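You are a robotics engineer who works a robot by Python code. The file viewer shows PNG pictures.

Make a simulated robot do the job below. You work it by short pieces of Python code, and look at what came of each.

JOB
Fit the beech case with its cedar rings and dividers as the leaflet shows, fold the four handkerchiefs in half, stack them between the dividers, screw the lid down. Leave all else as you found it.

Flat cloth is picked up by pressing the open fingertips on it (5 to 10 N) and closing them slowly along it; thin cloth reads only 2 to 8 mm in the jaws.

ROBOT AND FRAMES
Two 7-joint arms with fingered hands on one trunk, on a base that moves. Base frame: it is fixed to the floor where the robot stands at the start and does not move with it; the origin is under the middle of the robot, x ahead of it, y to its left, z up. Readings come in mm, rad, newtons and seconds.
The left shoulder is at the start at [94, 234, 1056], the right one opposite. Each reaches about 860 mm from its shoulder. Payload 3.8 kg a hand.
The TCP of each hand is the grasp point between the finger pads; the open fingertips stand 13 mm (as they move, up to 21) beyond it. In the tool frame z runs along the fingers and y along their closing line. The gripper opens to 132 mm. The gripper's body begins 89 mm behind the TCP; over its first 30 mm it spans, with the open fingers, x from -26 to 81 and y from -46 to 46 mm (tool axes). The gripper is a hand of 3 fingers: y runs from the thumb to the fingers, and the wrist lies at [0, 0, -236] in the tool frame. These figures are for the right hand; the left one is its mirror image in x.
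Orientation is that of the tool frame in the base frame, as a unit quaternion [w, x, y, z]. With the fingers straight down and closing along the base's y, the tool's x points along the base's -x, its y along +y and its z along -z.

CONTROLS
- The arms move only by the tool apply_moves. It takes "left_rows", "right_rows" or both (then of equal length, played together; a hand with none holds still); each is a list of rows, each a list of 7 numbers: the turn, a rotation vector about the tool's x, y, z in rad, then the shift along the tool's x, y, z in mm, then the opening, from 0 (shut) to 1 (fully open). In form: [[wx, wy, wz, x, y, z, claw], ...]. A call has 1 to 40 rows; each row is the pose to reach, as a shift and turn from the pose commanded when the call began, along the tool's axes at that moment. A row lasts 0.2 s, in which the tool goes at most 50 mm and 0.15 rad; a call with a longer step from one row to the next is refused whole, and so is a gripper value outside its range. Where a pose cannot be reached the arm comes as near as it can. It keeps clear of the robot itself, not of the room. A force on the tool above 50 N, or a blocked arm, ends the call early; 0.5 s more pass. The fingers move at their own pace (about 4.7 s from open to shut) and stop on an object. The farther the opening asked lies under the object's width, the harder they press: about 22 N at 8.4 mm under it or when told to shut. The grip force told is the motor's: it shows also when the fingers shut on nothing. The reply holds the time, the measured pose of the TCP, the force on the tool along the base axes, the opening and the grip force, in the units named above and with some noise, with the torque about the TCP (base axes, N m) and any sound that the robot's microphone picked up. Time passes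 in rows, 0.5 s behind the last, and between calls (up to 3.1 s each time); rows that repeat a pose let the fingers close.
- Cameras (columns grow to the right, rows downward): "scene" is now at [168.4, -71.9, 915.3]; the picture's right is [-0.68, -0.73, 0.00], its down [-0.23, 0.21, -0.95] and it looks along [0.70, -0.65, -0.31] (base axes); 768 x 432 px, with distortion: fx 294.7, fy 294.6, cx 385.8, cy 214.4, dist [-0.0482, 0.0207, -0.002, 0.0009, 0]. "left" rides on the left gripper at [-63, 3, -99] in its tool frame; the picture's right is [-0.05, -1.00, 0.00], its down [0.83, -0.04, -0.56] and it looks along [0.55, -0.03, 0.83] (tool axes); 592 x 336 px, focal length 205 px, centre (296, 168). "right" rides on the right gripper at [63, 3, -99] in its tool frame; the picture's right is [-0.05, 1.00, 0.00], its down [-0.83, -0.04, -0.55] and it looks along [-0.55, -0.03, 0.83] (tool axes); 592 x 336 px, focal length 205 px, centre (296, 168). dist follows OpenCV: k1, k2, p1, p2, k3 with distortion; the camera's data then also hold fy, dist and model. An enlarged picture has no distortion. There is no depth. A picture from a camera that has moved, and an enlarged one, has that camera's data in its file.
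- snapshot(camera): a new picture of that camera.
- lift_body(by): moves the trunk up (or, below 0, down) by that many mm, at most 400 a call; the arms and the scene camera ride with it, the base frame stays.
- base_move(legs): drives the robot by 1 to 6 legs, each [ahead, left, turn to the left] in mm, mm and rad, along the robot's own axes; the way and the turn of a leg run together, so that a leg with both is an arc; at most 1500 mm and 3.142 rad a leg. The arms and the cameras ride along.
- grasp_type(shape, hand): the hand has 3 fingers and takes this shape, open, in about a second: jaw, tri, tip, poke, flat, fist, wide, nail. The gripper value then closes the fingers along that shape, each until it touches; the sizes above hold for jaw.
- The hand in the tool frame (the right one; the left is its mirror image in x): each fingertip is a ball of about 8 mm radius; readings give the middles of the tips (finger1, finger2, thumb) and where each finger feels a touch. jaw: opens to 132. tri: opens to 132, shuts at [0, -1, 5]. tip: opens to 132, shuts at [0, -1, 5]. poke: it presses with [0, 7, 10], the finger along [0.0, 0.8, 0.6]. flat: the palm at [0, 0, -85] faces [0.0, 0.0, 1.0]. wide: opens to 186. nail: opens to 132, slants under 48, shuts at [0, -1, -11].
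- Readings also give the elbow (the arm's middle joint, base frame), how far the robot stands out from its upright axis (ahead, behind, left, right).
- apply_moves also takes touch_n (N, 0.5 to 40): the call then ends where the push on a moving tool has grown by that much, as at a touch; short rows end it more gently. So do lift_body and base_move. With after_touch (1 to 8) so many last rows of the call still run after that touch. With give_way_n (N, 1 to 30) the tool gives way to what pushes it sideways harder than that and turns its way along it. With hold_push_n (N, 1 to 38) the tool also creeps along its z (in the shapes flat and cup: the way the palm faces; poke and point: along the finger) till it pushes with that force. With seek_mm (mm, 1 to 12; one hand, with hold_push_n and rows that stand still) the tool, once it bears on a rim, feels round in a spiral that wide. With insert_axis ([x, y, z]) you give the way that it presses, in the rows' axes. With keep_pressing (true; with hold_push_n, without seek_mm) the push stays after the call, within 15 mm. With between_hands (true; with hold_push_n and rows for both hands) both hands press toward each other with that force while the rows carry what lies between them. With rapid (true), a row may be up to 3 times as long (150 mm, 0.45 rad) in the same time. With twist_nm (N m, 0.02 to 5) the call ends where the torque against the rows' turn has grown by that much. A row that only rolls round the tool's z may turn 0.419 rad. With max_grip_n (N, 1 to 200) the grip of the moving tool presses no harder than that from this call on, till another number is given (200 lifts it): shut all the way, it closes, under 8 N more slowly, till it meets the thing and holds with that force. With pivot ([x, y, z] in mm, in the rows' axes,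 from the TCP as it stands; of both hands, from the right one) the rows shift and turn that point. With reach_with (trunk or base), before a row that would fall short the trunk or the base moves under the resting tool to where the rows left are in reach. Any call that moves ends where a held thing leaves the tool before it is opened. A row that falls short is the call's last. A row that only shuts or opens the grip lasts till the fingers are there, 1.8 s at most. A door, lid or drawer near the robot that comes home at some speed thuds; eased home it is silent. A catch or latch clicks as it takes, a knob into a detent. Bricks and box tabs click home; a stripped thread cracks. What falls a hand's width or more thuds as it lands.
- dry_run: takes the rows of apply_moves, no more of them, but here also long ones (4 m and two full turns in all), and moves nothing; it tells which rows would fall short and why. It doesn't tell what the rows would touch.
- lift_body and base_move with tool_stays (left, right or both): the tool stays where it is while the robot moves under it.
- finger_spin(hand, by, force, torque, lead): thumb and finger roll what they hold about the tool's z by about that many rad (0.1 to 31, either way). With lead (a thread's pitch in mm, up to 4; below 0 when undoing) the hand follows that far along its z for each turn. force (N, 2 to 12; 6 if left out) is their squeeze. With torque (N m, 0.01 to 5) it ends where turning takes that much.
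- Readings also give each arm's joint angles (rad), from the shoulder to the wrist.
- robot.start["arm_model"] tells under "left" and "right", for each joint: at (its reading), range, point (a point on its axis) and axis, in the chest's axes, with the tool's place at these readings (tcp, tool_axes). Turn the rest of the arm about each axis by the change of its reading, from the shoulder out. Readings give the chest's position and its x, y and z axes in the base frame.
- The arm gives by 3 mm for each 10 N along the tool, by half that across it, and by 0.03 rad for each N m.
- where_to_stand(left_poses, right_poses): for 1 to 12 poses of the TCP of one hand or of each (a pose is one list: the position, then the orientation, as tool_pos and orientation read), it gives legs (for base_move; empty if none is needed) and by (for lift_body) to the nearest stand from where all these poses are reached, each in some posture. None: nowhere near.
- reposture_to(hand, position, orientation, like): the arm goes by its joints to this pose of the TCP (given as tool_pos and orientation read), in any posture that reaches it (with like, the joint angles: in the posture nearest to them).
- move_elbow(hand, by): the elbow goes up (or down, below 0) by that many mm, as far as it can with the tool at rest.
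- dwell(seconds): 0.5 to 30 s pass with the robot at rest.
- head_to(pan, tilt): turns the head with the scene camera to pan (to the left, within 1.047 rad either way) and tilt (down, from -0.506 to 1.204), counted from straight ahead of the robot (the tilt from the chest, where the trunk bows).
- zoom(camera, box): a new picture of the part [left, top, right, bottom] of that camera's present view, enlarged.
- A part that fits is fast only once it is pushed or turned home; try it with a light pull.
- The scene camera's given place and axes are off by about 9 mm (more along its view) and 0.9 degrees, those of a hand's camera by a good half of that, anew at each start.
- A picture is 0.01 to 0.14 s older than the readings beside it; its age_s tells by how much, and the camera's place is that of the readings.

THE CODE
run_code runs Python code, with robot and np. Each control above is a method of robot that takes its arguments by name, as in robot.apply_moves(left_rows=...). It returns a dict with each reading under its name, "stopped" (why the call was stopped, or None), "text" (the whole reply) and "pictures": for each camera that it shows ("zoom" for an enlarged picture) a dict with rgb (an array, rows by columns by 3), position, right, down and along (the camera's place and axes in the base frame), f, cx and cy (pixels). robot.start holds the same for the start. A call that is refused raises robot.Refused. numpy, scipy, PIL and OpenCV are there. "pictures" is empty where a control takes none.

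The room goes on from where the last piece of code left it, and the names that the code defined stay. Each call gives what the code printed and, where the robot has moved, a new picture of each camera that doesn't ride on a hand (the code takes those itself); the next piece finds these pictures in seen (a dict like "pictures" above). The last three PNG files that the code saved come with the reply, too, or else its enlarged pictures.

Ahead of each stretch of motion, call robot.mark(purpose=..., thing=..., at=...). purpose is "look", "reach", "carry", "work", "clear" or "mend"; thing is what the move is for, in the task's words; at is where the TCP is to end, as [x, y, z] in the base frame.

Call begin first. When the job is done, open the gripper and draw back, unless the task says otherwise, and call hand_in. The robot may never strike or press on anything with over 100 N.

Request:
begin()

```text
The code runs in /workdir/runs/start0.
t: 0.0
left_tool_pos: [367.7, -62.6, 896.8]
left_orientation: [0.001, -0.003, 1.0, 0.003]
left_wrist_force: [0.0, 0.0, 0.0]
left_wrist_torque: [0.0, 0.0, 0.0]
left_opening: 131.9
left_gripper_force: 0.1
left_shape: jaw
left_fingertips: [[-11.8, 73.9, 4.7], [11.5, 73.7, 5.4], [-0.2, -74.8, 4.0]]
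left_joint angles: [2.122, 0.534, -1.145, 1.89, -1.436, 1.717, 0.271]
left_elbow: [415.9, 228.0, 1088.1]
right_tool_pos: [184.3, -602.0, 875.0]
right_orientation: [-0.004, -0.001, 1.0, 0.002]
right_wrist_force: [0.0, 0.0, 0.0]
right_wrist_torque: [0.0, 0.0, 0.0]
right_opening: 131.9
right_gripper_force: 0.0
right_shape: jaw
right_fingertips: [[12.3, 73.7, 5.1], [-12.3, 74.1, 4.4], [-0.1, -74.5, 3.9]]
right_joint angles: [-0.833, 1.114, 1.395, 1.983, -1.461, 1.7, 1.403]
right_elbow: [-99.8, -524.8, 1072.1]
trunk travel left (down, up): [-349.0, 132.0]
robot x, y, heading: [-1.7, 1.0, 0.005]
stands out: [480.0, 280.0, 310.0, 690.0]
chest position: [46.6, 0.1, 1048.5]
chest axes: [[0.8736, 0.0, -0.4866], [0.0, 1.0, 0.0], [0.4866, 0.0, 0.8736]]
head pan, tilt: [-0.75, 0.316]
at 0 s; pictures: scene
```

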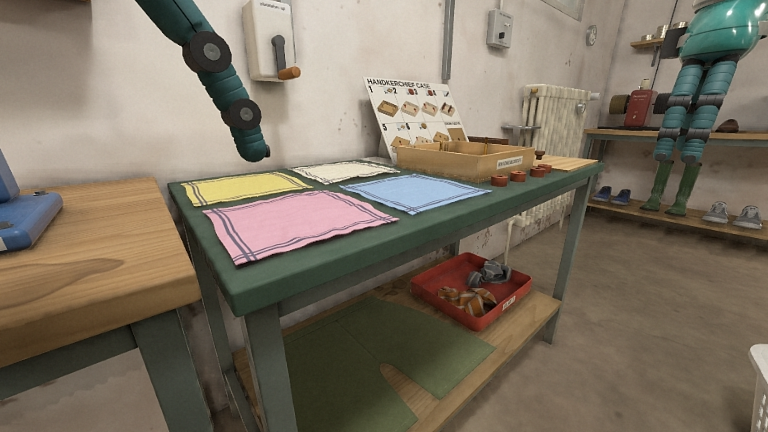

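```python
import numpy as np, json
from PIL import Image
print(robot.start.keys())
for k,v in robot.start.items():
    if k not in('pictures','arm_model','text'): print(k,v)
print(json.dumps(robot.start['arm_model'],default=lambda o:o.tolist()))
print({k:v for k,v in robot.start['pictures']['scene'].items() if k!='rgb'})
z=robot.zoom(camera='scene',box=[350,65,490,170])
Image.fromarray(z['pictures']['zoom']['rgb']).save('z1.png')
print({k:v for k,v in z['pictures']['zoom'].items() if k!='rgb'})
l=robot.snapshot(camera='left'); r=robot.snapshot(camera='right')
Image.fromarray(l['pictures']['left']['rgb']).save('l.png')
Image.fromarray(r['pictures']['right']['rgb']).save('r.png')
```

```text
dict_keys(['stopped', 'text', 't', 'left_tool_pos', 'left_orientation', 'left_wrist_force', 'left_wrist_torque', 'left_opening', 'left_gripper_force', 'left_shape', 'left_fingertips', 'left_joint angles', 'left_elbow', 'right_tool_pos', 'right_orientation', 'right_wrist_force', 'right_wrist_torque', 'right_opening', 'right_gripper_force', 'right_shape', 'right_fingertips', 'right_joint angles', 'right_elbow', 'trunk travel left (down, up)', 'robot x, y, heading', 'stands out', 'chest position', 'chest axes', 'head pan, tilt', 'pictures', 'arm_model'])
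stopped None
t 0.0
left_tool_pos [367.7, -62.6, 896.8]
left_orientation [0.001, -0.003, 1.0, 0.003]
left_wrist_force [0.0, 0.0, 0.0]
left_wrist_torque [0.0, 0.0, 0.0]
left_opening 131.9
left_gripper_force 0.1
left_shape jaw
left_fingertips [[-11.8, 73.9, 4.7], [11.5, 73.7, 5.4], [-0.2, -74.8, 4.0]]
left_joint angles [2.122, 0.534, -1.145, 1.89, -1.436, 1.717, 0.271]
left_elbow [415.9, 228.0, 1088.1]
right_tool_pos [184.3, -602.0, 875.0]
right_orientation [-0.004, -0.001, 1.0, 0.002]
right_wrist_force [0.0, 0.0, 0.0]
right_wrist_torque [0.0, 0.0, 0.0]
right_opening 131.9
right_gripper_force 0.0
right_shape jaw
right_fingertips [[12.3, 73.7, 5.1], [-12.3, 74.1, 4.4], [-0.1, -74.5, 3.9]]
right_joint angles [-0.833, 1.114, 1.395, 1.983, -1.461, 1.7, 1.403]
right_elbow [-99.8, -524.8, 1072.1]
trunk travel left (down, up) [-349.0, 132.0]
robot x, y, heading [-1.7, 1.0, 0.005]
stands out [480.0, 280.0, 310.0, 690.0]
chest position [46.6, 0.1, 1048.5]
chest axes [[0.8736, 0.0, -0.4866], [0.0, 1.0, 0.0], [0.4866, 0.0, 0.8736]]
head pan, tilt [-0.75, 0.316]
{"left": {"at": [2.12197, 0.5339, -1.14563, 1.88984, -1.43658, 1.7174, 0.27105], "range": [[-1.15192, 2.96706], [-0.40143, 2.56563], [-2.56563, 2.56563], [0.03491, 2.51327], [-2.86234, 2.86234], [-2.00713, 2.00713], [-3.00197, 3.00197]], "point": [[20.0, 173.9, 0.0], [37.4, 233.7, 29.7], [117.5, 240.6, 83.4], [303.5, 227.5, 214.0], [298.4, 129.3, 230.9], [238.9, -64.1, 230.1], [265.7, -63.7, 182.1]], "axis": [[0.0, -0.9553, -0.2955], [-0.5237, -0.2518, 0.8139], [-0.8287, -0.0709, -0.5552], [0.5585, -0.1687, -0.8122], [0.2942, 0.9557, 0.0038], [0.8433, -0.2614, 0.4696], [-0.4879, -0.0061, 0.8729]], "slides": [false, false, false, false, false, false, false], "tcp": [354.2, -62.6, 23.8], "tool_axes": [[-0.8728, -0.0066, -0.488],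 [-0.0088, 1.0, 0.0021], [0.4879, 0.0061, -0.8729]]}, "right": {"at": [-0.83252, 1.11369, 1.39504, 1.98234, -1.46154, 1.69995, 1.40307], "range": [[-1.15192, 2.96706], [-0.40143, 2.56563], [-2.56563, 2.56563], [0.03491, 2.51327], [-2.86234, 2.86234], [-2.00713, 2.00713], [-3.00197, 3.00197]], "point": [[20.0, -173.9, 0.0], [4.9, -240.9, 6.4], [-44.2, -321.3, -15.6], [-139.7, -524.9, -50.9], [-70.0, -569.5, 4.8], [91.1, -602.7, 122.6], [117.5, -602.6, 74.4]], "axis": [[0.0, -0.9553, 0.2955], [-0.673, 0.2186, 0.7066], [-0.5081, -0.8309, -0.2268], [-0.5686, 0.1258, 0.813], [0.7962, -0.1644, 0.5823], [0.1437, 0.9862, 0.082], [0.4803, 0.003, -0.8771]], "slides": [false, false, false, false, false, false, false], "tcp": [204.6, -602.0, -84.7], "tool_axes": [[-0.8771, -0.0016, -0.4803], [-0.0028, 1.0, 0.0019], [0.4803, 0.003, -0.8771]]}}
{'position': array([168.4, -71.9, 915.3]), 'right': array([-0.6818, -0.7315,  0.    ]), 'down': array([-0.2269,  0.2115, -0.9507]), 'along': array([ 0.6954, -0.6482, -0.3102]), 'f': 294.7, 'cx': 385.8, 'cy': 214.4, 'fy': 294.6, 'dist': array([-0.0482,  0.0207, -0.002 ,  0.0009,  0.    ]), 'model': 'radial', 'age_s': 0.016}
{'position': array([168.4, -71.9, 915.3]), 'right': array([-0.6818, -0.7315,  0.    ]), 'down': array([-0.2269,  0.2115, -0.9507]), 'along': array([ 0.6954, -0.6482, -0.3102]), 'f': 1202.0, 'cx': 242.8, 'cy': 616.3, 'age_s': 0.016}
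at 0 s; pictures: z1.png, l.png, r.png
```

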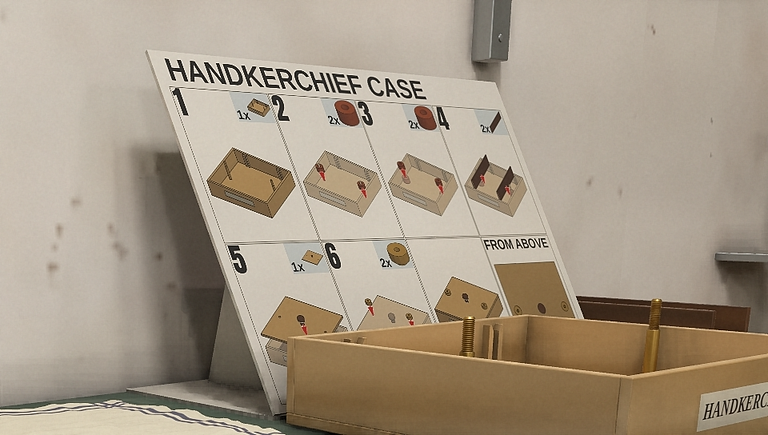

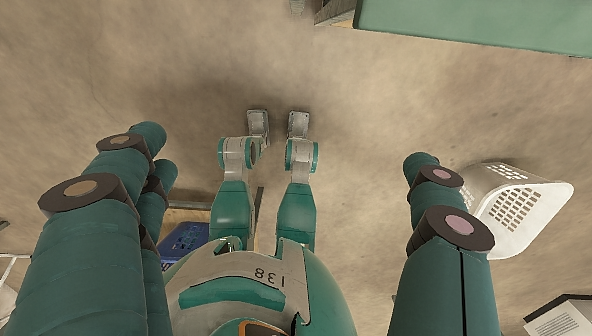

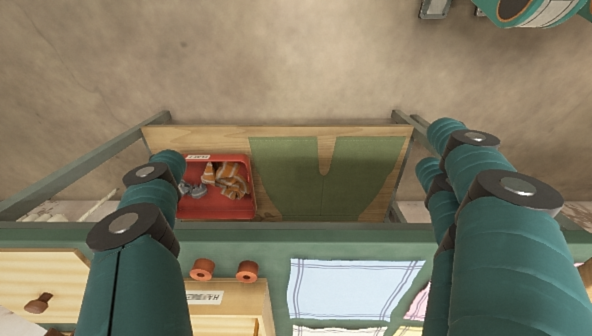

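```python
def zs(cam,box,name):
    z=robot.zoom(camera=cam,box=box)['pictures']['zoom']
    Image.fromarray(z['rgb']).save(name); return z
z1=zs('scene',[360,75,470,137],'z1.png')
z2=zs('scene',[470,120,610,200],'z2.png')
z3=zs('right',[0,200,300,336],'z3.png')
```

```text
at 0 s; pictures: z1.png, z2.png, z3.png
```

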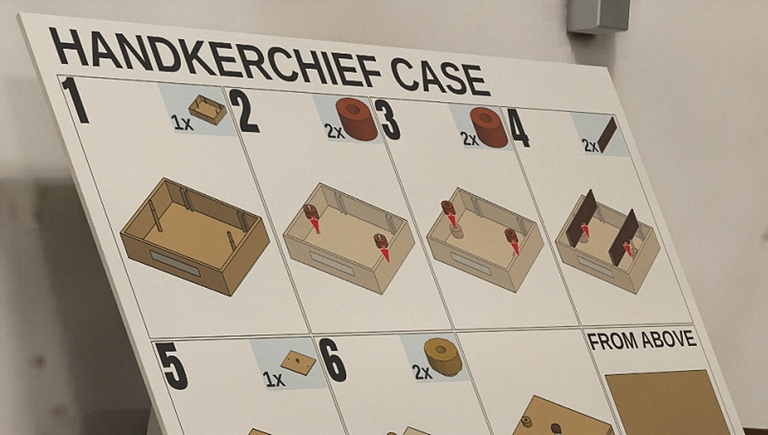

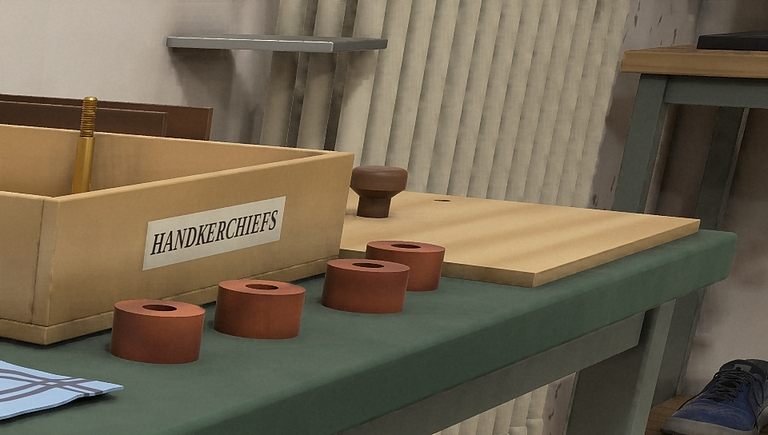

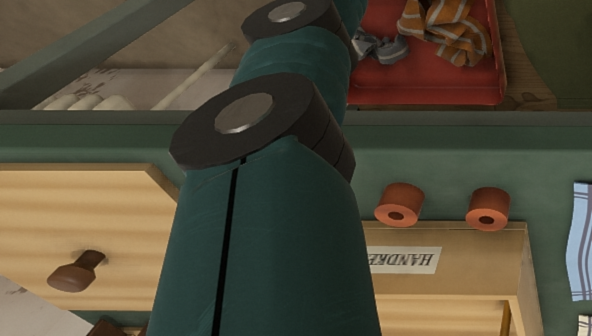

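```python
import cv2
from scipy.spatial.transform import Rotation as Rot
np.set_printoptions(precision=1,suppress=True,linewidth=150)
def ray(p,u,v):
    if 'dist' in p and p.get('dist') is not None:
        K=np.array([[p['f'],0,p['cx']],[0,p.get('fy',p['f']),p['cy']],[0,0,1]])
        x,y=cv2.undistortPoints(np.array([[[u,v]]],float),K,np.array(p['dist']))[0,0]
    else:
        x=(u-p['cx'])/p['f']; y=(v-p['cy'])/p['f']
    d=x*np.array(p['right'])+y*np.array(p['down'])+np.array(p['along'])
    return np.array(p['position'],float),d/np.linalg.norm(d)
def onz(p,u,v,z):
    o,d=ray(p,u,v); return o+d*(z-o[2])/d[2]
def tri(*obs):
    A=np.zeros((3,3));b=np.zeros(3);rs=[]
    for p,u,v in obs:
        o,d=ray(p,u,v);M=np.eye(3)-np.outer(d,d);A+=M;b+=M@o;rs.append((o,M))
    X=np.linalg.solve(A,b)
    return X,[round(float(np.linalg.norm(M@(X-o))),1) for o,M in rs]
def proj(p,X):
    d=np.array(X,float)-np.array(p['position'])
    x=d@p['right']/(d@p['along']);y=d@p['down']/(d@p['along'])
    if 'dist' in p and p.get('dist') is not None:
        k1,k2,p1,p2,k3=p['dist'];r2=x*x+y*y;s=1+k1*r2+k2*r2*r2+k3*r2**3
        x,y=x*s+2*p1*x*y+p2*(r2+2*x*x),y*s+p1*(r2+2*y*y)+2*p2*x*y
    return np.array([p['cx']+p['f']*x,p['cy']+p.get('fy',p['f'])*y])
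S0=robot.start['pictures']['scene'];R0=r['pictures']['right'];L0=l['pictures']['left']
print({k:v for k,v in R0.items() if k!='rgb'})
for a,b in [((412,214),(425,261)),((491,191),(291,258)),((338,186),(390,320)),((411,174),(289,318))]:
    print(tri((S0,*a),(R0,*b)))
print('ring',tri((z2,159,308),(z3,487,220)),tri((z2,261,287),(z3,396,216)))
print('knob',tri((z2,379,170),(z3,68,280)))
for n,uv in dict(tl=(167,183),nl=(233,297),nr=(603,163),pink1=(235,266),pink2=(399,219),pink3=(203,210),pink4=(325,190),y1=(195,207),y2=(313,187),y3=(180,183),y4=(280,171),w1=(325,184),w2=(400,171),w3=(290,168),w4=(358,161)).items():
    print(n,onz(S0,*uv,750))
```

```text
{'position': array([ 122.3, -600.5,  974.3]), 'right': array([0.1, 1. , 0. ]), 'down': array([ 0.8, -0. ,  0.5]), 'along': array([ 0.5, -0. , -0.8]), 'f': 205.1, 'cx': 296.0, 'cy': 168.0, 'age_s': 0.042}
(array([ 457.1, -397.7,  772.3]), [2.3, 2.3])
(array([ 444.5, -624.4,  771. ]), [5.5, 5.5])
(array([ 680.9, -413.1,  776.8]), [3.2, 3.2])
(array([ 682.6, -644.2,  770.6]), [6.2, 6.2])
ring (array([ 467.6, -701.1,  788.4]), [4.9, 4.9]) (array([ 458.1, -777.8,  788.7]), [5.6, 5.6])
knob (array([  531.1, -1108.6,   806.4]), [11.4, 11.4])
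tl [1153.5 -163.6  750. ]
nl [ 449.7 -129.2  750. ]
nr [  428.1 -1507.2   750. ]
pink1 [ 516.1 -151.3  750. ]
pink2 [ 504.7 -416.5  750. ]
pink3 [ 797.8 -177.5  750. ]
pink4 [ 779.4 -439.4  750. ]
y1 [ 831.9 -170.3  750. ]
y2 [ 828.9 -434.8  750. ]
y3 [1128.  -190.6  750. ]
y4 [1120.  -476.7  750. ]
w1 [ 839.  -476.4  750. ]
w2 [ 844.6 -766.2  750. ]
w3 [1155.5 -529.4  750. ]
w4 [1129.9 -813.1  750. ]
at 0 s; pictures: none, as the robot has not moved
```

```python
print({k:v for k,v in L0.items() if k!='rgb'})
z=zs('left',[400,120,592,280],'z1.png')
for uv in [(470,165),(500,162),(440,185),(573,185),(515,258),(470,215)]:
    print(uv,onz(L0,*uv,0),onz(L0,*uv,300))
print(onz(S0,752,348,300),onz(S0,752,420,0))
print('feet',onz(L0,258,110,0),onz(L0,298,110,0),onz(L0,258,138,0))
print('tableleg',onz(L0,320,25,0), onz(S0,549,343,0))
for n,uv in dict(tl=(167,183),nl=(233,297),nr=(603,163),pink1=(235,266),pink2=(399,219),pink3=(203,210),pink4=(325,190),y1=(195,207),y2=(313,187),y3=(180,183),y4=(280,171),w1=(325,184),w2=(400,171),w3=(290,168),w4=(358,161)).items():
    print(n,onz(S0,*uv,771))
z=zs('left',[0,130,300,336],'z2.png')
```

```text
{'position': array([430.5, -59.7, 995.1]), 'right': array([ 0.1, -1. , -0. ]), 'down': array([-0.8, -0.1,  0.6]), 'along': array([-0.6, -0. , -0.8]), 'f': 205.1, 'cx': 296.0, 'cy': 168.0, 'age_s': 0.015}
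(470, 165) [ -147.6 -1088.9     0. ] [  26.7 -778.6  300. ]
(500, 162) [ -117.5 -1247.5    -0. ] [  47.7 -889.4  300. ]
(440, 185) [-300.5 -982.7    0. ] [ -80.1 -704.4  300. ]
(573, 185) [ -249.8 -1790.2     0. ] [  -44.7 -1268.5   300. ]
(515, 258) [ -998.7 -1926.      0. ] [ -567.8 -1363.3   300. ]
(470, 215) [ -541.3 -1302.      0. ] [-248.4 -927.5  300. ]
[  -54.4 -1276.8   300. ] [ -130.1 -1387.3    -0. ]
feet [ 99.6 112.9   0. ] [111.4 -83.1   0. ] [-51.5 119.5   0. ]
tableleg [ 457.8 -148.6    0. ] [  428.8 -1276.3     0. ]
tl [1028.3 -151.9  771. ]
nl [ 413.9 -121.9  771. ]
nr [  395.1 -1324.9   771. ]
pink1 [ 471.9 -141.2  771. ]
pink2 [ 462.  -372.7  771. ]
pink3 [ 717.9 -164.1  771. ]
pink4 [ 701.8 -392.7  771. ]
y1 [ 747.6 -157.8  771. ]
y2 [ 745.  -388.7  771. ]
y3 [1006.1 -175.5  771. ]
y4 [ 999.1 -425.3  771. ]
w1 [ 753.8 -425.1  771. ]
w2 [ 758.7 -678.   771. ]
w3 [1030.1 -471.3  771. ]
w4 [1007.8 -718.9  771. ]
at 0 s; pictures: z1.png, z2.png
```

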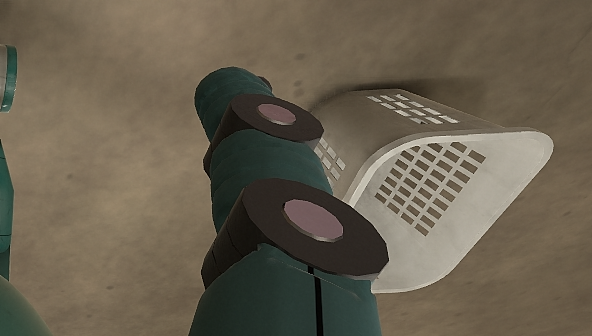

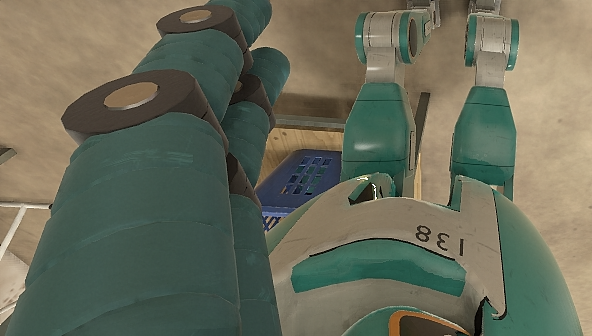

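```python
def show(o,keys=None):
    for k,v in o.items():
        if k in('pictures','text'): continue
        if keys is None or any(s in k for s in keys): print(k,v)
robot.mark(purpose='reach',thing='cedar rings at the beech case',at=[245,-1350,1005])
o=robot.lift_body(by=130); show(o,['tool_pos','stopped','chest','trunk'])
o=robot.base_move(legs=[[50,-740,0]]); show(o,['tool_pos','stopped','robot','stands'])
o=robot.head_to(pan=-0.15,tilt=0.5); show(o)
```

```text
stopped None
left_tool_pos [368.6, -62.4, 1023.9]
right_tool_pos [185.2, -601.6, 1003.6]
trunk travel left (down, up) [-479.0, 2.0]
chest position [-14.9, 0.0, 1181.9]
chest axes [[0.9911, 0.0, -0.1334], [0.0, 1.0, 0.0], [0.1334, 0.0, 0.9911]]
stopped None
left_tool_pos [419.0, -803.1, 1027.0]
right_tool_pos [235.0, -1342.0, 1004.9]
robot x, y, heading [49.8, -738.1, -0.004]
stands out [450.0, 280.0, 310.0, 690.0]
stopped None
t 10.7
left_tool_pos [418.9, -803.5, 1027.0]
left_orientation [0.001, -0.004, 1.0, 0.003]
left_wrist_force [0.0, -0.1, -0.1]
left_wrist_torque [0.01, 0.0, 0.0]
left_opening 131.9
left_gripper_force 0.1
left_shape jaw
left_fingertips [[-11.8, 73.9, 4.7], [11.5, 73.7, 5.4], [-0.2, -74.8, 4.0]]
left_joint angles [1.789, 0.456, -1.211, 1.681, -1.445, 1.641, 0.04]
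left_elbow [399.0, -507.2, 1241.1]
right_tool_pos [234.9, -1342.3, 1004.8]
right_orientation [-0.003, -0.001, 1.0, 0.001]
right_wrist_force [-0.2, -0.2, 0.0]
right_wrist_torque [0.04, -0.04, 0.0]
right_opening 131.9
right_gripper_force 0.0
right_shape jaw
right_fingertips [[12.3, 73.7, 5.1], [-12.3, 74.1, 4.4], [-0.1, -74.5, 3.9]]
right_joint angles [-0.723, 1.312, 1.056, 1.881, -1.574, 1.831, 1.497]
right_elbow [-49.0, -1292.0, 1167.0]
trunk travel left (down, up) [-479.0, 2.0]
robot x, y, heading [49.8, -738.2, -0.004]
stands out [450.0, 280.0, 310.0, 690.0]
chest position [35.1, -740.7, 1181.8]
chest axes [[0.9912, 0.0, -0.1327], [0.0, 1.0, 0.0], [0.1327, 0.0, 0.9912]]
head pan, tilt [-0.15, 0.499]
at 11 s; pictures: scene
```

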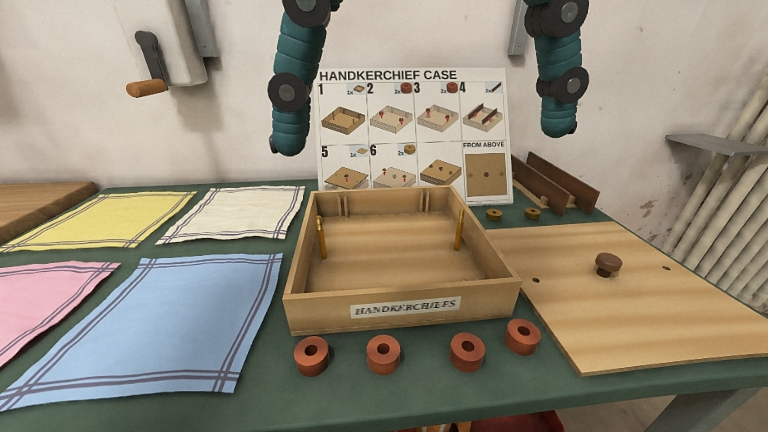

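```python
S1=seen['scene']
print({k:v for k,v in S1.items() if k!='rgb'})
a1=zs('scene',[310,65,520,205],'z1.png')
a2=zs('scene',[270,175,550,385],'z2.png')
a3=zs('scene',[470,140,630,230],'z3.png')
```

```text
{'position': array([ 259.9, -756. , 1061.3]), 'right': array([-0.1, -1. ,  0. ]), 'down': array([-0.5,  0.1, -0.9]), 'along': array([ 0.9, -0.1, -0.5]), 'f': 294.7, 'cx': 385.8, 'cy': 214.4, 'fy': 294.6, 'dist': array([-0.,  0., -0.,  0.,  0.]), 'model': 'radial', 'age_s': 0.033}
at 11 s; pictures: z1.png, z2.png, z3.png
```

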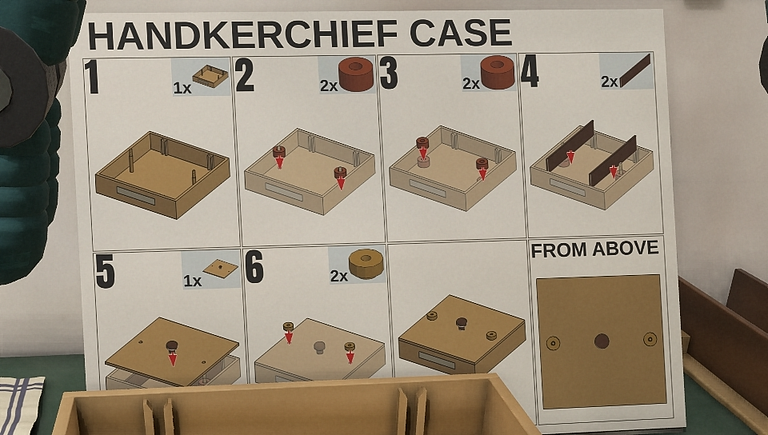

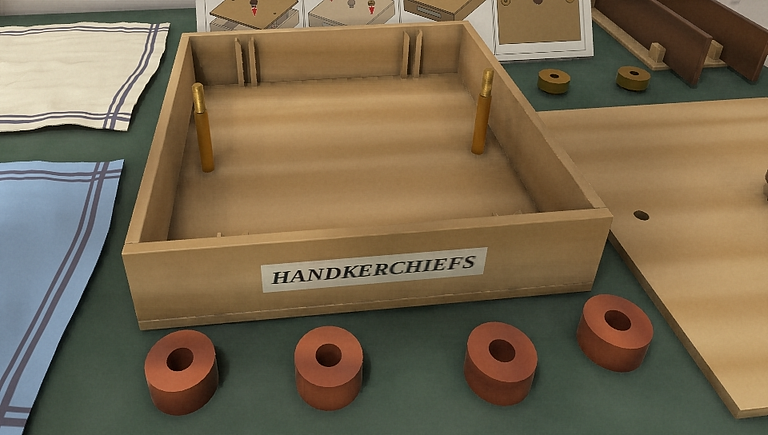

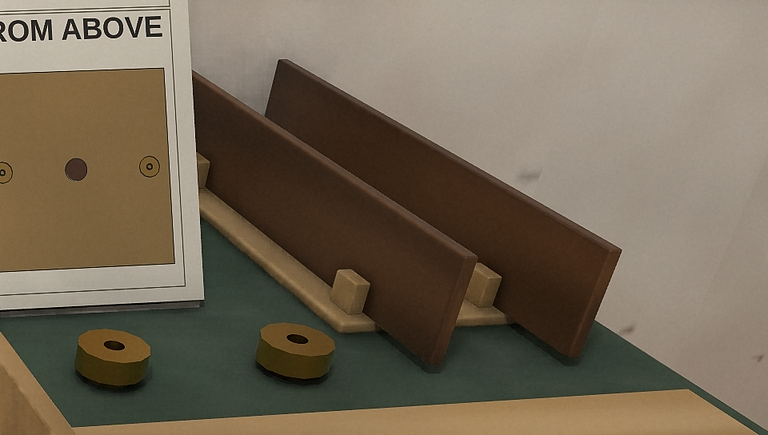

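```python
np.set_printoptions(precision=3,suppress=True)
print({k:v for k,v in S1.items() if k!='rgb'})
np.set_printoptions(precision=1,suppress=True)
print('ring1',tri((z2,159,308),(a2,180,359)))
print('ring2',tri((z2,261,287),(a2,329,355)))
print('ring3',tri((z2,368,265),(a2,502,350)))
print('ring4',tri((z2,405,246),(a2,618,320)))
print('postR top',tri((z2,90,98),(a2,489,71)))
print('case FL top',tri((z2,52,198),(a2,123,253)))
print('case FR top',tri((z2,353,153),(a2,613,217)))
print('case FL bot',tri((z2,45,345),(a2,140,330)))
print('blue',tri((S0,491,191),(S1,234,393)),tri((S0,411,174),(S1,283,254)),tri((S0,338,186),(S1,141,258)))
print('knob',tri((z2,379,170),(S1,609,259)))
print('lid FL',tri((z2,535,274),(S1,583,373)))
r=robot.snapshot(camera='right');R1=r['pictures']['right'];Image.fromarray(R1['rgb']).save('r.png')
b1=zs('scene',[285,180,385,280],'z1.png')
b2=zs('scene',[400,175,500,275],'z2.png')
```

```text
{'position': array([ 259.9, -756. , 1061.3]), 'right': array([-0.15 , -0.989,  0.   ]), 'down': array([-0.473,  0.072, -0.878]), 'along': array([ 0.868, -0.132, -0.479]), 'f': 294.7, 'cx': 385.8, 'cy': 214.4, 'fy': 294.6, 'dist': array([-0.048,  0.021, -0.002,  0.001,  0.   ]), 'model': 'radial', 'age_s': 0.033}
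ring1 (array([ 471.4, -707.4,  790.2]), [2.1, 2.1])
ring2 (array([ 461.5, -783.3,  791.3]), [2.2, 2.2])
ring3 (array([ 449.3, -871.6,  793.3]), [1.9, 1.9])
ring4 (array([ 457. , -940.3,  794.4]), [2.1, 2.1])
postR top (array([ 631.8, -927.4,  858.8]), [3.9, 3.9])
case FL top (array([ 509.2, -679.8,  833.3]), [3.9, 3.9])
case FR top (array([ 491.2, -947.1,  837.4]), [3.2, 3.2])
case FL bot (array([ 507.3, -680.2,  772.7]), [1.9, 1.9])
blue (array([ 447.8, -631. ,  771.9]), [3.7, 3.7]) (array([ 681.7, -644.2,  772.5]), [4.8, 4.8]) (array([ 690. , -418.7,  776.6]), [1.0, 1.0])
knob (array([  536.2, -1112.7,   814.2]), [2.8, 2.8])
lid FL (array([ 406.9, -978.7,  782.4]), [1.5, 1.5])
at 11 s; pictures: r.png, z1.png, z2.png
```

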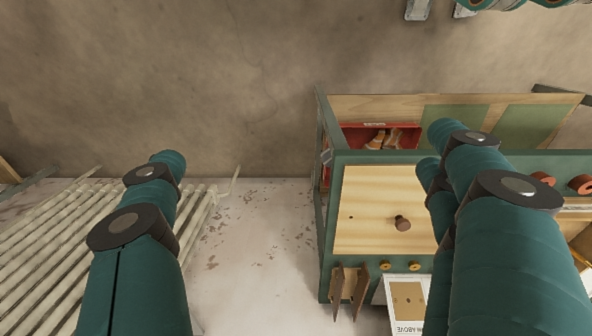

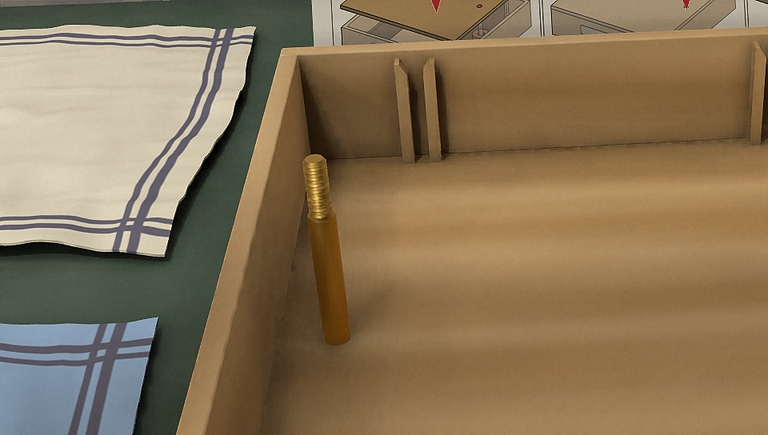

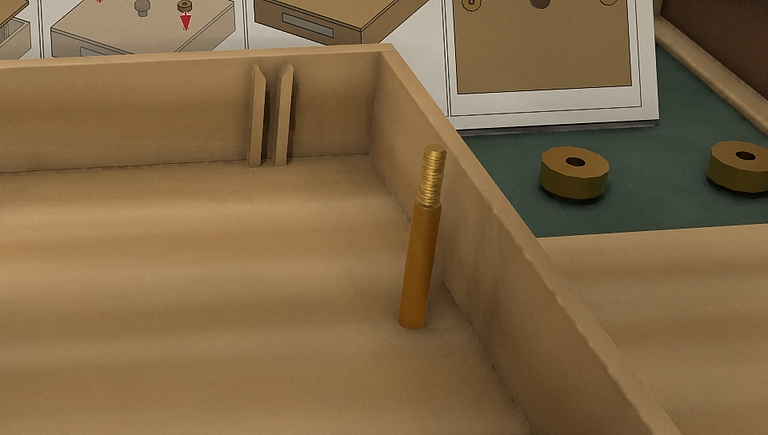

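```python
c1=zs('right',[310,150,460,330],'z1.png')
c2=zs('scene',[480,210,768,385],'z2.png')
c3=zs('scene',[250,0,600,197],'z3.png')
for n,p,uv,z in [('FL',a2,(123,253),834),('FR',a2,(613,217),838),('BL',b1,(282,48),834),('BR',b2,(391,43),838),
   ('postL base',b1,(338,340),780),('postR base',b2,(411,323),783),('postL top',b1,(315,158),856),('postR top',b2,(435,148),859),
   ('slotL a',b1,(408,162),780),('slotL b',b1,(435,161),780),('slotR a',b2,(255,166),783),('slotR b',b2,(280,165),783),
   ('inner BL',b1,(308,160),780),('inner BR',b2,(370,154),783),('nut1',b2,(575,161),788),('nut2',b2,(745,156),789),
   ('lidholeL',S1,(536,280),782),('lidholeR',S1,(666,268),784)]:
    print(n,onz(p,*uv,z))
```

```text
FL [ 502.9 -682.   834. ]
FR [ 486.2 -945.8  838. ]
BL [ 784.2 -692.6  834. ]
BR [ 764.3 -962.5  838. ]
postL base [ 641.5 -715.9  780. ]
postR base [ 629.5 -928.1  783. ]
postL top [ 640.3 -715.9  856. ]
postR top [ 626.  -926.2  859. ]
slotL a [ 771.1 -742.9  780. ]
slotL b [ 770.2 -755.1  780. ]
slotR a [ 758.8 -901.5  783. ]
slotR b [ 758.  -913.1  783. ]
inner BL [ 779.7 -698.   780. ]
inner BR [ 762.2 -957.7  783. ]
nut1 [  732.7 -1044.1   788. ]
nut2 [  723.9 -1122.2   789. ]
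lidholeL [  541.8 -1014.    782. ]
lidholeR [  532.1 -1221.8   784. ]
at 11 s; pictures: z1.png, z2.png, z3.png
```

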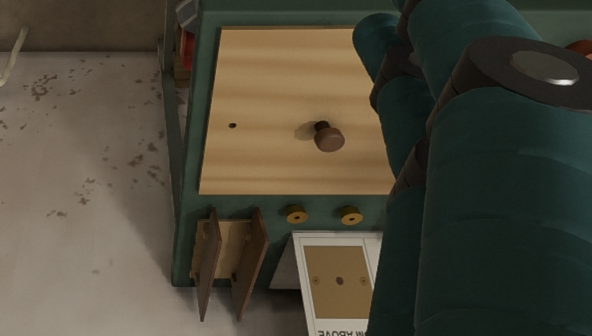

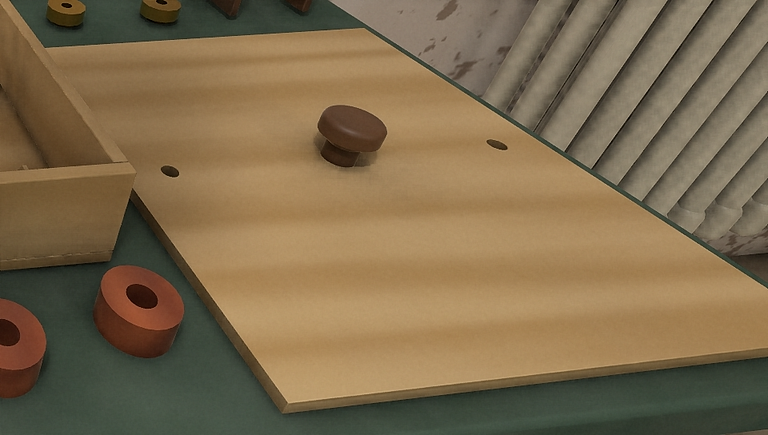

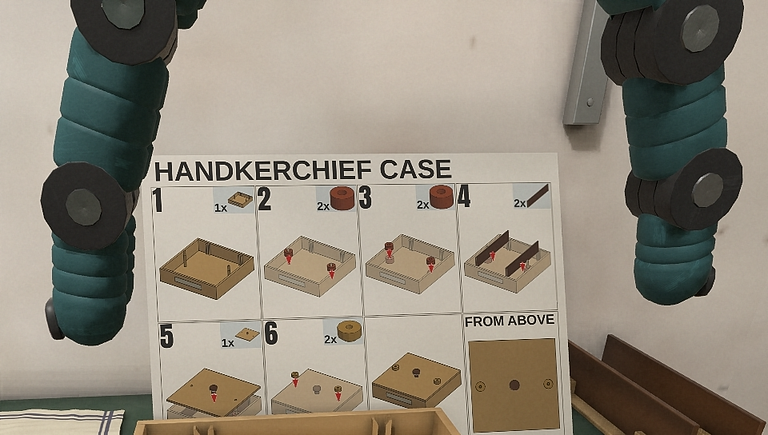

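```python
RD=np.diag([-1.,1.,-1.])
def Ry(deg,tilt=None):
    R=Rot.from_euler('z',deg,degrees=True).as_matrix()@RD
    if tilt is not None: R=Rot.from_rotvec(np.radians(tilt)).as_matrix()@R
    return R
def q2R(q): return Rot.from_quat([q[1],q[2],q[3],q[0]]).as_matrix()
def R2q(R):
    q=Rot.from_matrix(R).as_quat(); return [q[3],q[0],q[1],q[2]]
ST={}; LOG=[]
def upd(o):
    for k,v in o.items():
        if k not in('pictures',): ST[k]=v
    return o
upd(o)
CL={'left':1.0,'right':1.0}
def pose(h): return np.array(ST[h+'_tool_pos'],float),q2R(ST[h+'_orientation'])
def yaw_of(R): return np.degrees(np.arctan2(-R[0,1],R[1,1]))
def rep(h,o=None):
    p,R=pose(h)
    print(h,'t',ST['t'],'p',p,'yaw %.1f'%yaw_of(R),'z',np.round(R[:,2],3).tolist(),'open',ST[h+'_opening'],'grip',ST[h+'_gripper_force'],'F',ST[h+'_wrist_force'],'T',ST[h+'_wrist_torque'],'stop',ST['stopped'])
    if o is not None:
        ex={k:v for k,v in o.items() if k not in BASEKEYS}
        if ex: print('   ',ex)
BASEKEYS=set(robot.start.keys())
def plan(h,wps,v=40,w=0.13,sm=3,start=None):
    # wps: list of dict(p=,R=,o=(mm),v=) ; returns list of (p,R,claw)
    p,R=pose(h) if start is None else start
    c=CL[h]; T=[0];P=[p];Rs=[R];C=[]
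    for wp in wps:
        p1=np.array(wp.get('p',P[-1]),float);R1=wp.get('R',Rs[-1])
        ang=np.linalg.norm(Rot.from_matrix(Rs[-1].T@R1).as_rotvec())
        n=max(np.linalg.norm(p1-P[-1])/wp.get('v',v),ang/wp.get('w',w),wp.get('n',0),1e-3)
        if 'o' in wp: c=wp['o']/132.
        T.append(T[-1]+n);P.append(p1);Rs.append(R1);C.append(c)
    T=np.array(T);N=int(np.ceil(T[-1]+sm-1e-6));N=max(N,1)
    sc=(N-sm)/T[-1] if N>sm else 1.; T=T*sc
    def at(t):
        t=min(max(t,0),T[-1]);i=min(np.searchsorted(T,t,side='right')-1,len(T)-2);f=(t-T[i])/(T[i+1]-T[i])
        return P[i]*(1-f)+P[i+1]*f, Rs[i]@Rot.from_rotvec(f*Rot.from_matrix(Rs[i].T@Rs[i+1]).as_rotvec()).as_matrix(), C[i]
    out=[]
    for k in range(1,N+1):
        ss=[at(t) for t in (np.linspace(k-sm,k,13) if sm>0 else [k])]
        pm=np.mean([s[0] for s in ss],0);Rm=Rot.from_matrix([s[1] for s in ss]).mean().as_matrix()
        out.append((pm,Rm,ss[len(ss)//2][2]))
    return out
def rows_of(h,tr,base=None):
    p,R=pose(h) if base is None else base
    return [[*map(float,Rot.from_matrix(R.T@Rk).as_rotvec()),*map(float,R.T@(pk-p)),float(min(max(c,0),1))] for pk,Rk,c in tr]
def dry(h,wps,**k):
    tr=plan(h,wps,**k); 
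    if len(tr)>40: tr=[tr[int(i)] for i in np.linspace(0,len(tr)-1,40)]
    o=robot.dry_run(**{h+'_rows':rows_of(h,tr)}); print(len(tr),o['text']); return o
def go(h,wps,v=40,w=0.13,sm=3,hold=0,**kw):
    tr=plan(h,wps,v,w,sm); tr+= [tr[-1]]*hold
    assert len(tr)<=40,len(tr)
    o=upd(robot.apply_moves(**{h+'_rows':rows_of(h,tr)},**kw)); CL[h]=tr[-1][2]; rep(h,o); return o
def go2(wl,wr,v=40,w=0.13,sm=3,**kw):
    tl=plan('left',wl,v,w,sm);tr=plan('right',wr,v,w,sm);n=max(len(tl),len(tr));assert n<=40,n
    tl+=[tl[-1]]*(n-len(tl));tr+=[tr[-1]]*(n-len(tr))
    o=upd(robot.apply_moves(left_rows=rows_of('left',tl),right_rows=rows_of('right',tr),**kw));CL['left']=tl[-1][2];CL['right']=tr[-1][2];rep('left');rep('right',o);return o
def snap(cam,name=None):
    p=robot.snapshot(camera=cam)['pictures'][cam]
    if name: Image.fromarray(p['rgb']).save(name)
    return p
dry('left',[dict(p=[471,-707,900],R=Ry(0)),dict(p=[471,-707,788]),dict(p=[471,-707,890]),dict(p=[641,-716,890],R=Ry(87)),dict(p=[641,-716,820])])
dry('right',[dict(p=[457,-940,900],R=Ry(0)),dict(p=[457,-940,788]),dict(p=[457,-940,890]),dict(p=[628,-927,890],R=Ry(87)),dict(p=[628,-927,820])])
```

```text
26 every row is in reach
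left fingertips at the last pose, as now bent (base frame): [[568.0, -700.0, 815.0], [566.0, -724.0, 815.0], [716.0, -720.0, 816.0]]
34 every row is in reach
right fingertips at the last pose, as now bent (base frame): [[554.0, -935.0, 815.0], [555.0, -911.0, 815.0], [703.0, -931.0, 816.0]]
at 11 s; pictures: scene
```

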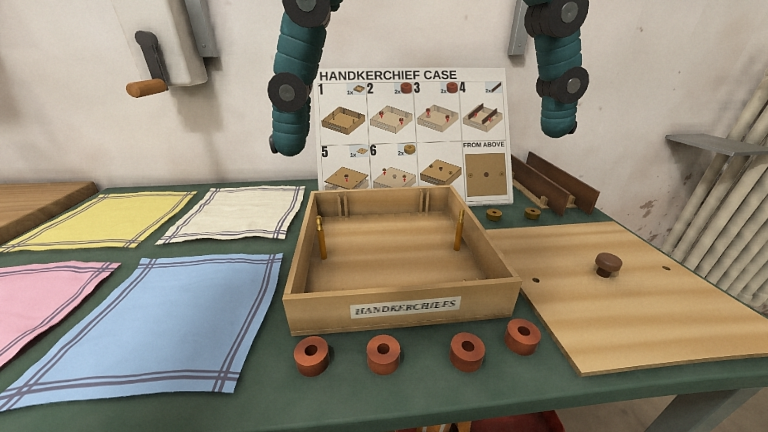

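```python
OBS={}  # name -> picture with meta
def keep(name,p,cam):
    p=dict(p);p['cam']=cam;p['st']=dict(ST);OBS[name]=p;return p
robot.mark(purpose='reach',thing='cedar rings',at=[468,-707,875])
o=go2([dict(p=[462,-712,935],R=Ry(-2),o=46),dict(p=[468,-707,875],v=25)],[dict(p=[445,-965,950],R=Ry(-2),o=46),dict(p=[455,-940,875],v=25)])
L2=keep('L2',snap('left','l.png'),'left');R2=keep('R2',snap('right','r.png'),'right')
show(o,['joint','finger','elbow','chest'])
```

```text
left t 15.6 p [ 468.2 -707.1  875.2] yaw -1.8 z [-0.002, 0.004, -1.0] open 45.8 grip 0.0 F [0.0, -0.2, -0.1] T [0.02, 0.0, 0.01] stop None
right t 15.6 p [ 455.2 -940.1  874.8] yaw -2.2 z [-0.004, -0.002, -1.0] open 45.1 grip 0.1 F [-0.2, -0.2, 0.0] T [0.04, -0.03, 0.01] stop None
    {"left joints allow a turn about the tool's z of": [2.793, -3.316], "right joints allow a turn about the tool's z of": [0.349, -5.76]}
left_fingertips [[-11.6, 30.2, 4.8], [11.9, 31.7, 5.0], [0.2, -33.0, 3.3]]
left_joint angles [1.485, 0.632, -1.372, 1.721, -1.698, 1.436, -0.209]
left_elbow [388.1, -423.0, 1156.2]
right_fingertips [[12.7, 30.7, 4.7], [-12.2, 30.7, 5.2], [-0.3, -32.4, 3.6]]
right_joint angles [0.993, 0.96, -0.867, 1.97, -1.868, 1.695, 2.71]
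right_elbow [295.8, -1191.0, 1084.0]
left joints allow a turn about the tool's z of [2.793, -3.316]
right joints allow a turn about the tool's z of [0.349, -5.76]
chest position [34.5, -740.8, 1182.1]
chest axes [[0.9914, 0.0, -0.1308], [0.0, 1.0, 0.0], [0.1308, 0.0, 0.9914]]
at 16 s; pictures: scene, l.png, r.png
```

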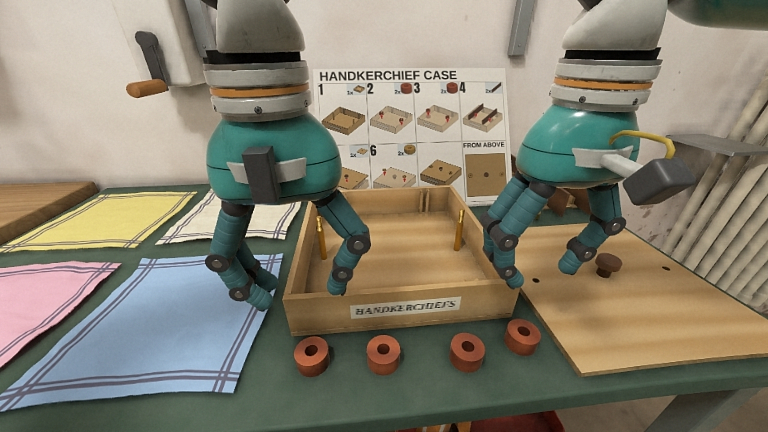

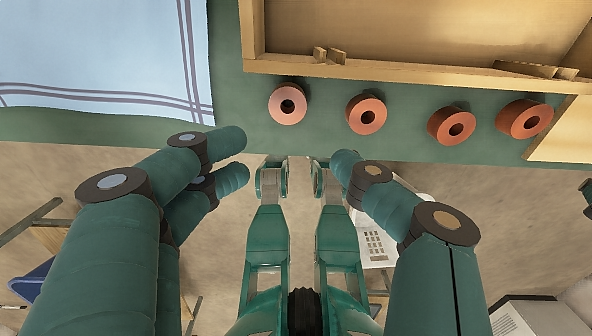

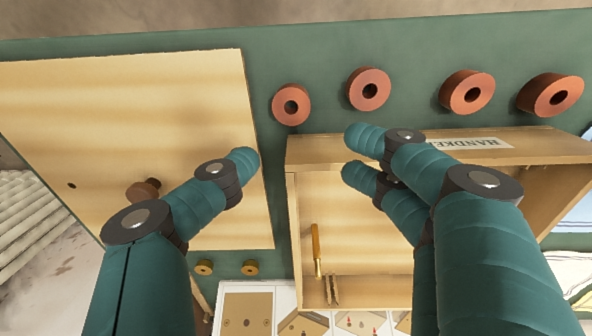

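```python
def Z(name,cam,box,save=None):
    z=robot.zoom(camera=cam,box=[int(b) for b in box])['pictures']['zoom']
    z=keep(name,z,cam)
    if save: Image.fromarray(z['rgb']).save(save)
    return z
L2a=Z('L2a','left',[230,40,410,142],'z1.png')
L2b=Z('L2b','left',[410,55,590,165],'z2.png')
R2a=Z('R2a','right',[220,55,420,180],'z3.png')
R2b=Z('R2b','right',[410,55,592,160])
R2c=Z('R2c','right',[180,210,380,325])
for p in (L2a,R2a): print({k:v for k,v in p.items() if k not in('rgb','st')},p['rgb'].shape)
```

```text
{'position': array([ 531.1, -706.4,  972.9]), 'right': array([ 0., -1., -0.]), 'down': array([-0.8, -0. ,  0.6]), 'along': array([-0.6, -0. , -0.8]), 'f': 674.5, 'cx': 217.1, 'cy': 421.2, 'age_s': 0.032, 'cam': 'left'} (336, 592, 3)
{'position': array([ 392.7, -935.6,  973.8]), 'right': array([ 0.1,  1. , -0. ]), 'down': array([ 0.8, -0.1,  0.6]), 'along': array([ 0.6, -0.1, -0.8]), 'f': 551.2, 'cx': 231.5, 'cy': 303.7, 'age_s': 0.026, 'cam': 'right'} (336, 592, 3)
at 16 s; pictures: z1.png, z2.png, z3.png
```

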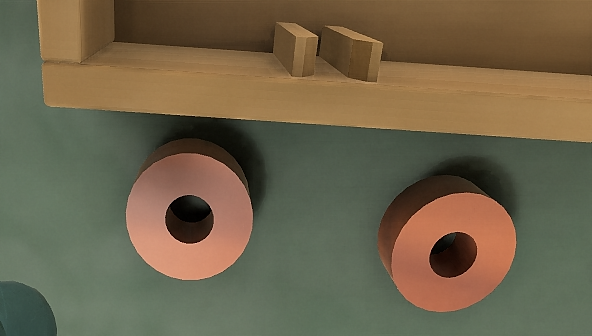

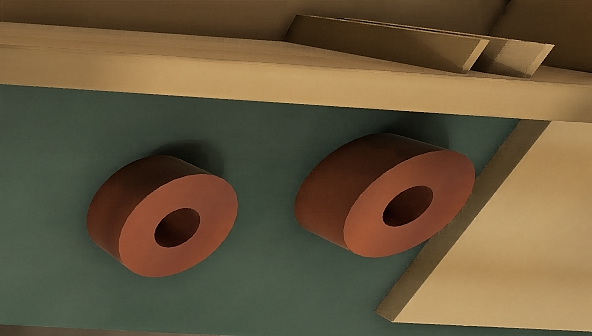

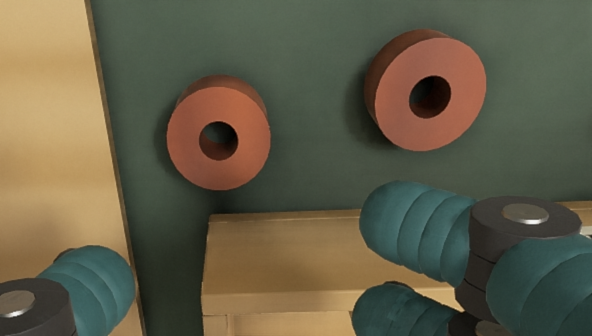

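```python
from scipy import ndimage as ndi
from scipy.optimize import least_squares
def edge_pts(p,c,rmin,rmax,sign=1,n=72,ch=None,angs=None):
    im=p['rgb'].astype(float); g=im[...,0] if ch is None else im@np.array(ch,float)
    g=ndi.gaussian_filter(g,0.8);pts=[]
    for a in (np.linspace(0,2*np.pi,n,endpoint=False) if angs is None else angs):
        rr=np.arange(rmin,rmax,0.25);xs=c[0]+rr*np.cos(a);ys=c[1]+rr*np.sin(a)
        v=ndi.map_coordinates(g,[ys,xs],order=1,mode='nearest');d=sign*np.gradient(v);i=np.argmax(d)
        pts.append((xs[i],ys[i]))
    return np.array(pts)
def fit_ell(pts):
    q=pts.copy()
    for it in range(4):
        (cx,cy),(a,b),an=cv2.fitEllipse(q.astype(np.float32));t=np.radians(an)
        d=(pts-[cx,cy])@np.array([[np.cos(t),-np.sin(t)],[np.sin(t),np.cos(t)]])
        e=(np.sqrt((d[:,0]/(a/2))**2+(d[:,1]/(b/2))**2)-1)*(a+b)/4
        q=pts[np.abs(e)<max(0.6,np.percentile(np.abs(e),70))*1.3]
    return np.array([cx,cy]),(a,b),q
def hole(p,c,r,sign=1,**k):
    c,ab,q=fit_ell(edge_pts(p,c,r*0.4,r*1.6,sign,**k)); return c,ab,q
def circ3(p,q,z):
    P=np.array([onz(p,u+.5,v+.5,z) for u,v in q])[:,:2]
    s=np.linalg.lstsq(np.c_[2*P,np.ones(len(P))],(P**2).sum(1),rcond=None)[0]
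    return s[:2],np.sqrt(s[2]+s[0]**2+s[1]**2)
# name earlier pictures
for nm,p,cam,grp in [('z2',z2,'scene','S0'),('z3',z3,'right','R0'),('a2',a2,'scene','S1'),('a3',a3,'scene','S1'),('b1',b1,'scene','S1'),('b2',b2,'scene','S1'),('c1',c1,'right','R1'),('c2',c2,'scene','S1'),('S1',S1,'scene','S1'),('S0',S0,'scene','S0')]:
    p['cam']=cam;p['grp']=grp;OBS[nm]=p
for nm in('L2','L2a','L2b'):OBS[nm]['grp']='L2'
for nm in('R2','R2a','R2b','R2c'):OBS[nm]['grp']='R2'
M=[]
for pt,nm,c,r_ in [('r1','L2a',(189,219),24),('r2','L2a',(453,255),23),('r3','L2b',(177,227),21),('r4','L2b',(408,205),22),('r4','R2a',(218,140),20),('r3','R2a',(430,96),21),
    ('r1','a2',(180,359),13),('r2','a2',(329,355),13),('r3','a2',(502,350),13),('r4','a2',(618,320),13)]:
    cc,ab,q=hole(OBS[nm],c,r_); c3,rad=circ3(OBS[nm],q,791); print(pt,nm,cc,np.round(ab,1),c3,round(rad,2)); M.append((pt,nm,cc[0]+.5,cc[1]+.5))
for nm,c,r_ in [('L2a',(190,216),63),('R2a',(218,138),52)]:
    cc,ab,q=fit_ell(edge_pts(OBS[nm],c,r_*.85,r_*1.15,-1));print(nm,circ3(OBS[nm],q,791))
Image.fromarray(R2b['rgb']).save('z1.png');Image.fromarray(R2c['rgb']).save('z2.png')
```

```text
r1 L2a [189. 219.] [47.9 49. ] [ 474.5 -699.5] 6.56
r2 L2a [452.8 254.4] [41.8 51.1] [ 466.1 -772.9] 6.54
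r3 L2b [176.9 227.2] [32.4 50.6] [ 455.9 -859.1] 6.48
r4 L2b [407.4 205.6] [30.2 57.6] [ 464.3 -925.7] 6.46
r4 R2a [218.1 140.5] [38.7 39.6] [ 448.4 -945.3] 6.53
r3 R2a [429.5  96.6] [37.8 46.5] [ 440.4 -876.8] 6.54
r1 a2 [179.6 359. ] [21.9 28. ] [ 468.1 -708.3] 6.69
r2 a2 [328.2 354.8] [23.3 26.1] [ 459.1 -783.5] 6.72
r3 a2 [501.6 350.2] [21.2 27.9] [ 448.4 -872.5] 6.73
r4 a2 [617.4 320. ] [17.8 28.6] [ 456.8 -942.3] 6.74
L2a (array([ 474.5, -699.5]), np.float64(17.151475737574092))
R2a (array([ 448.4, -945.3]), np.float64(17.240672943905892))
at 16 s; pictures: z1.png, z2.png
```

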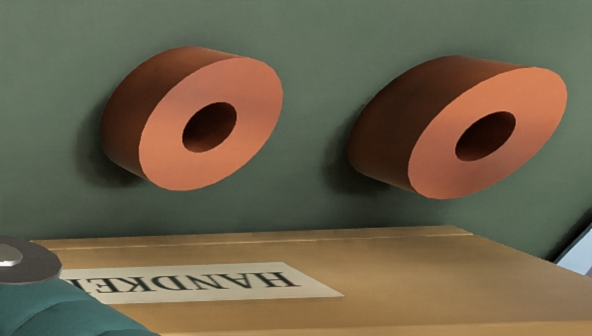

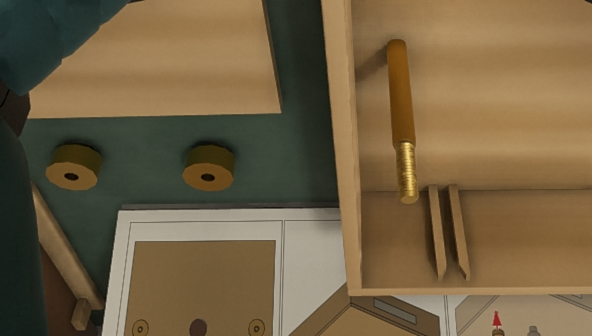

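```python
def tips(p,h):
    st=p['st'];P=np.array(st[h+'_tool_pos']);R=q2R(st[h+'_orientation'])
    return [P+R@np.array(t) for t in st[h+'_fingertips']]
def ball_outline(p,C,r,n=60):
    o=np.array(p['position']);d=C-o;D=np.linalg.norm(d);d/=D
    a=np.cross(d,[0.3,0.1,1]);a/=np.linalg.norm(a);b=np.cross(d,a);rr=r*np.sqrt(1-(r/D)**2);cc=C-d*r*r/D
    return np.array([proj(p,cc+rr*(np.cos(t)*a+np.sin(t)*b)) for t in np.linspace(0,2*np.pi,n)])
def draw(p,polys=(),pts=(),name='z1.png',sc=1.5,grid=0):
    im=cv2.resize(p['rgb'],None,fx=sc,fy=sc,interpolation=cv2.INTER_CUBIC).copy()
    if grid:
        for x in range(0,p['rgb'].shape[1],grid):
            cv2.line(im,(int(x*sc),0),(int(x*sc),8),(255,255,255),1);cv2.putText(im,str(x),(int(x*sc)+2,18),0,0.35,(255,255,255),1)
        for y in range(0,p['rgb'].shape[0],grid):
            cv2.line(im,(0,int(y*sc)),(8,int(y*sc)),(255,255,255),1);cv2.putText(im,str(y),(10,int(y*sc)+4),0,0.35,(255,255,255),1)
    for pl in polys: cv2.polylines(im,[np.round((np.array(pl)*sc-.5)*16).astype(np.int32)],False,(255,255,0),1,cv2.LINE_AA,4)
    for q in pts: cv2.drawMarker(im,tuple(int(round(x*sc-.5)) for x in q),(255,0,255),cv2.MARKER_CROSS,9,1)
    Image.fromarray(im).save(name)
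L2t=Z('L2t','left',[190,110,390,224]);L2t['grp']='L2'
R2t=Z('R2t','right',[200,105,400,219]);R2t['grp']='R2'
S2t=Z('S2t','scene',[200,220,400,332]);S2t['grp']='S2'
S2u=Z('S2u','scene',[460,200,660,312]);S2u['grp']='S2'
draw(L2t,[ball_outline(L2t,c,8) for c in tips(L2t,'left')],name='z1.png')
draw(R2t,[ball_outline(R2t,c,8) for c in tips(R2t,'right')],name='z2.png')
draw(S2t,[ball_outline(S2t,c,8) for c in tips(S2t,'left')],name='z3.png',sc=1)
```

```text
at 16 s; pictures: z1.png, z2.png, z3.png
```

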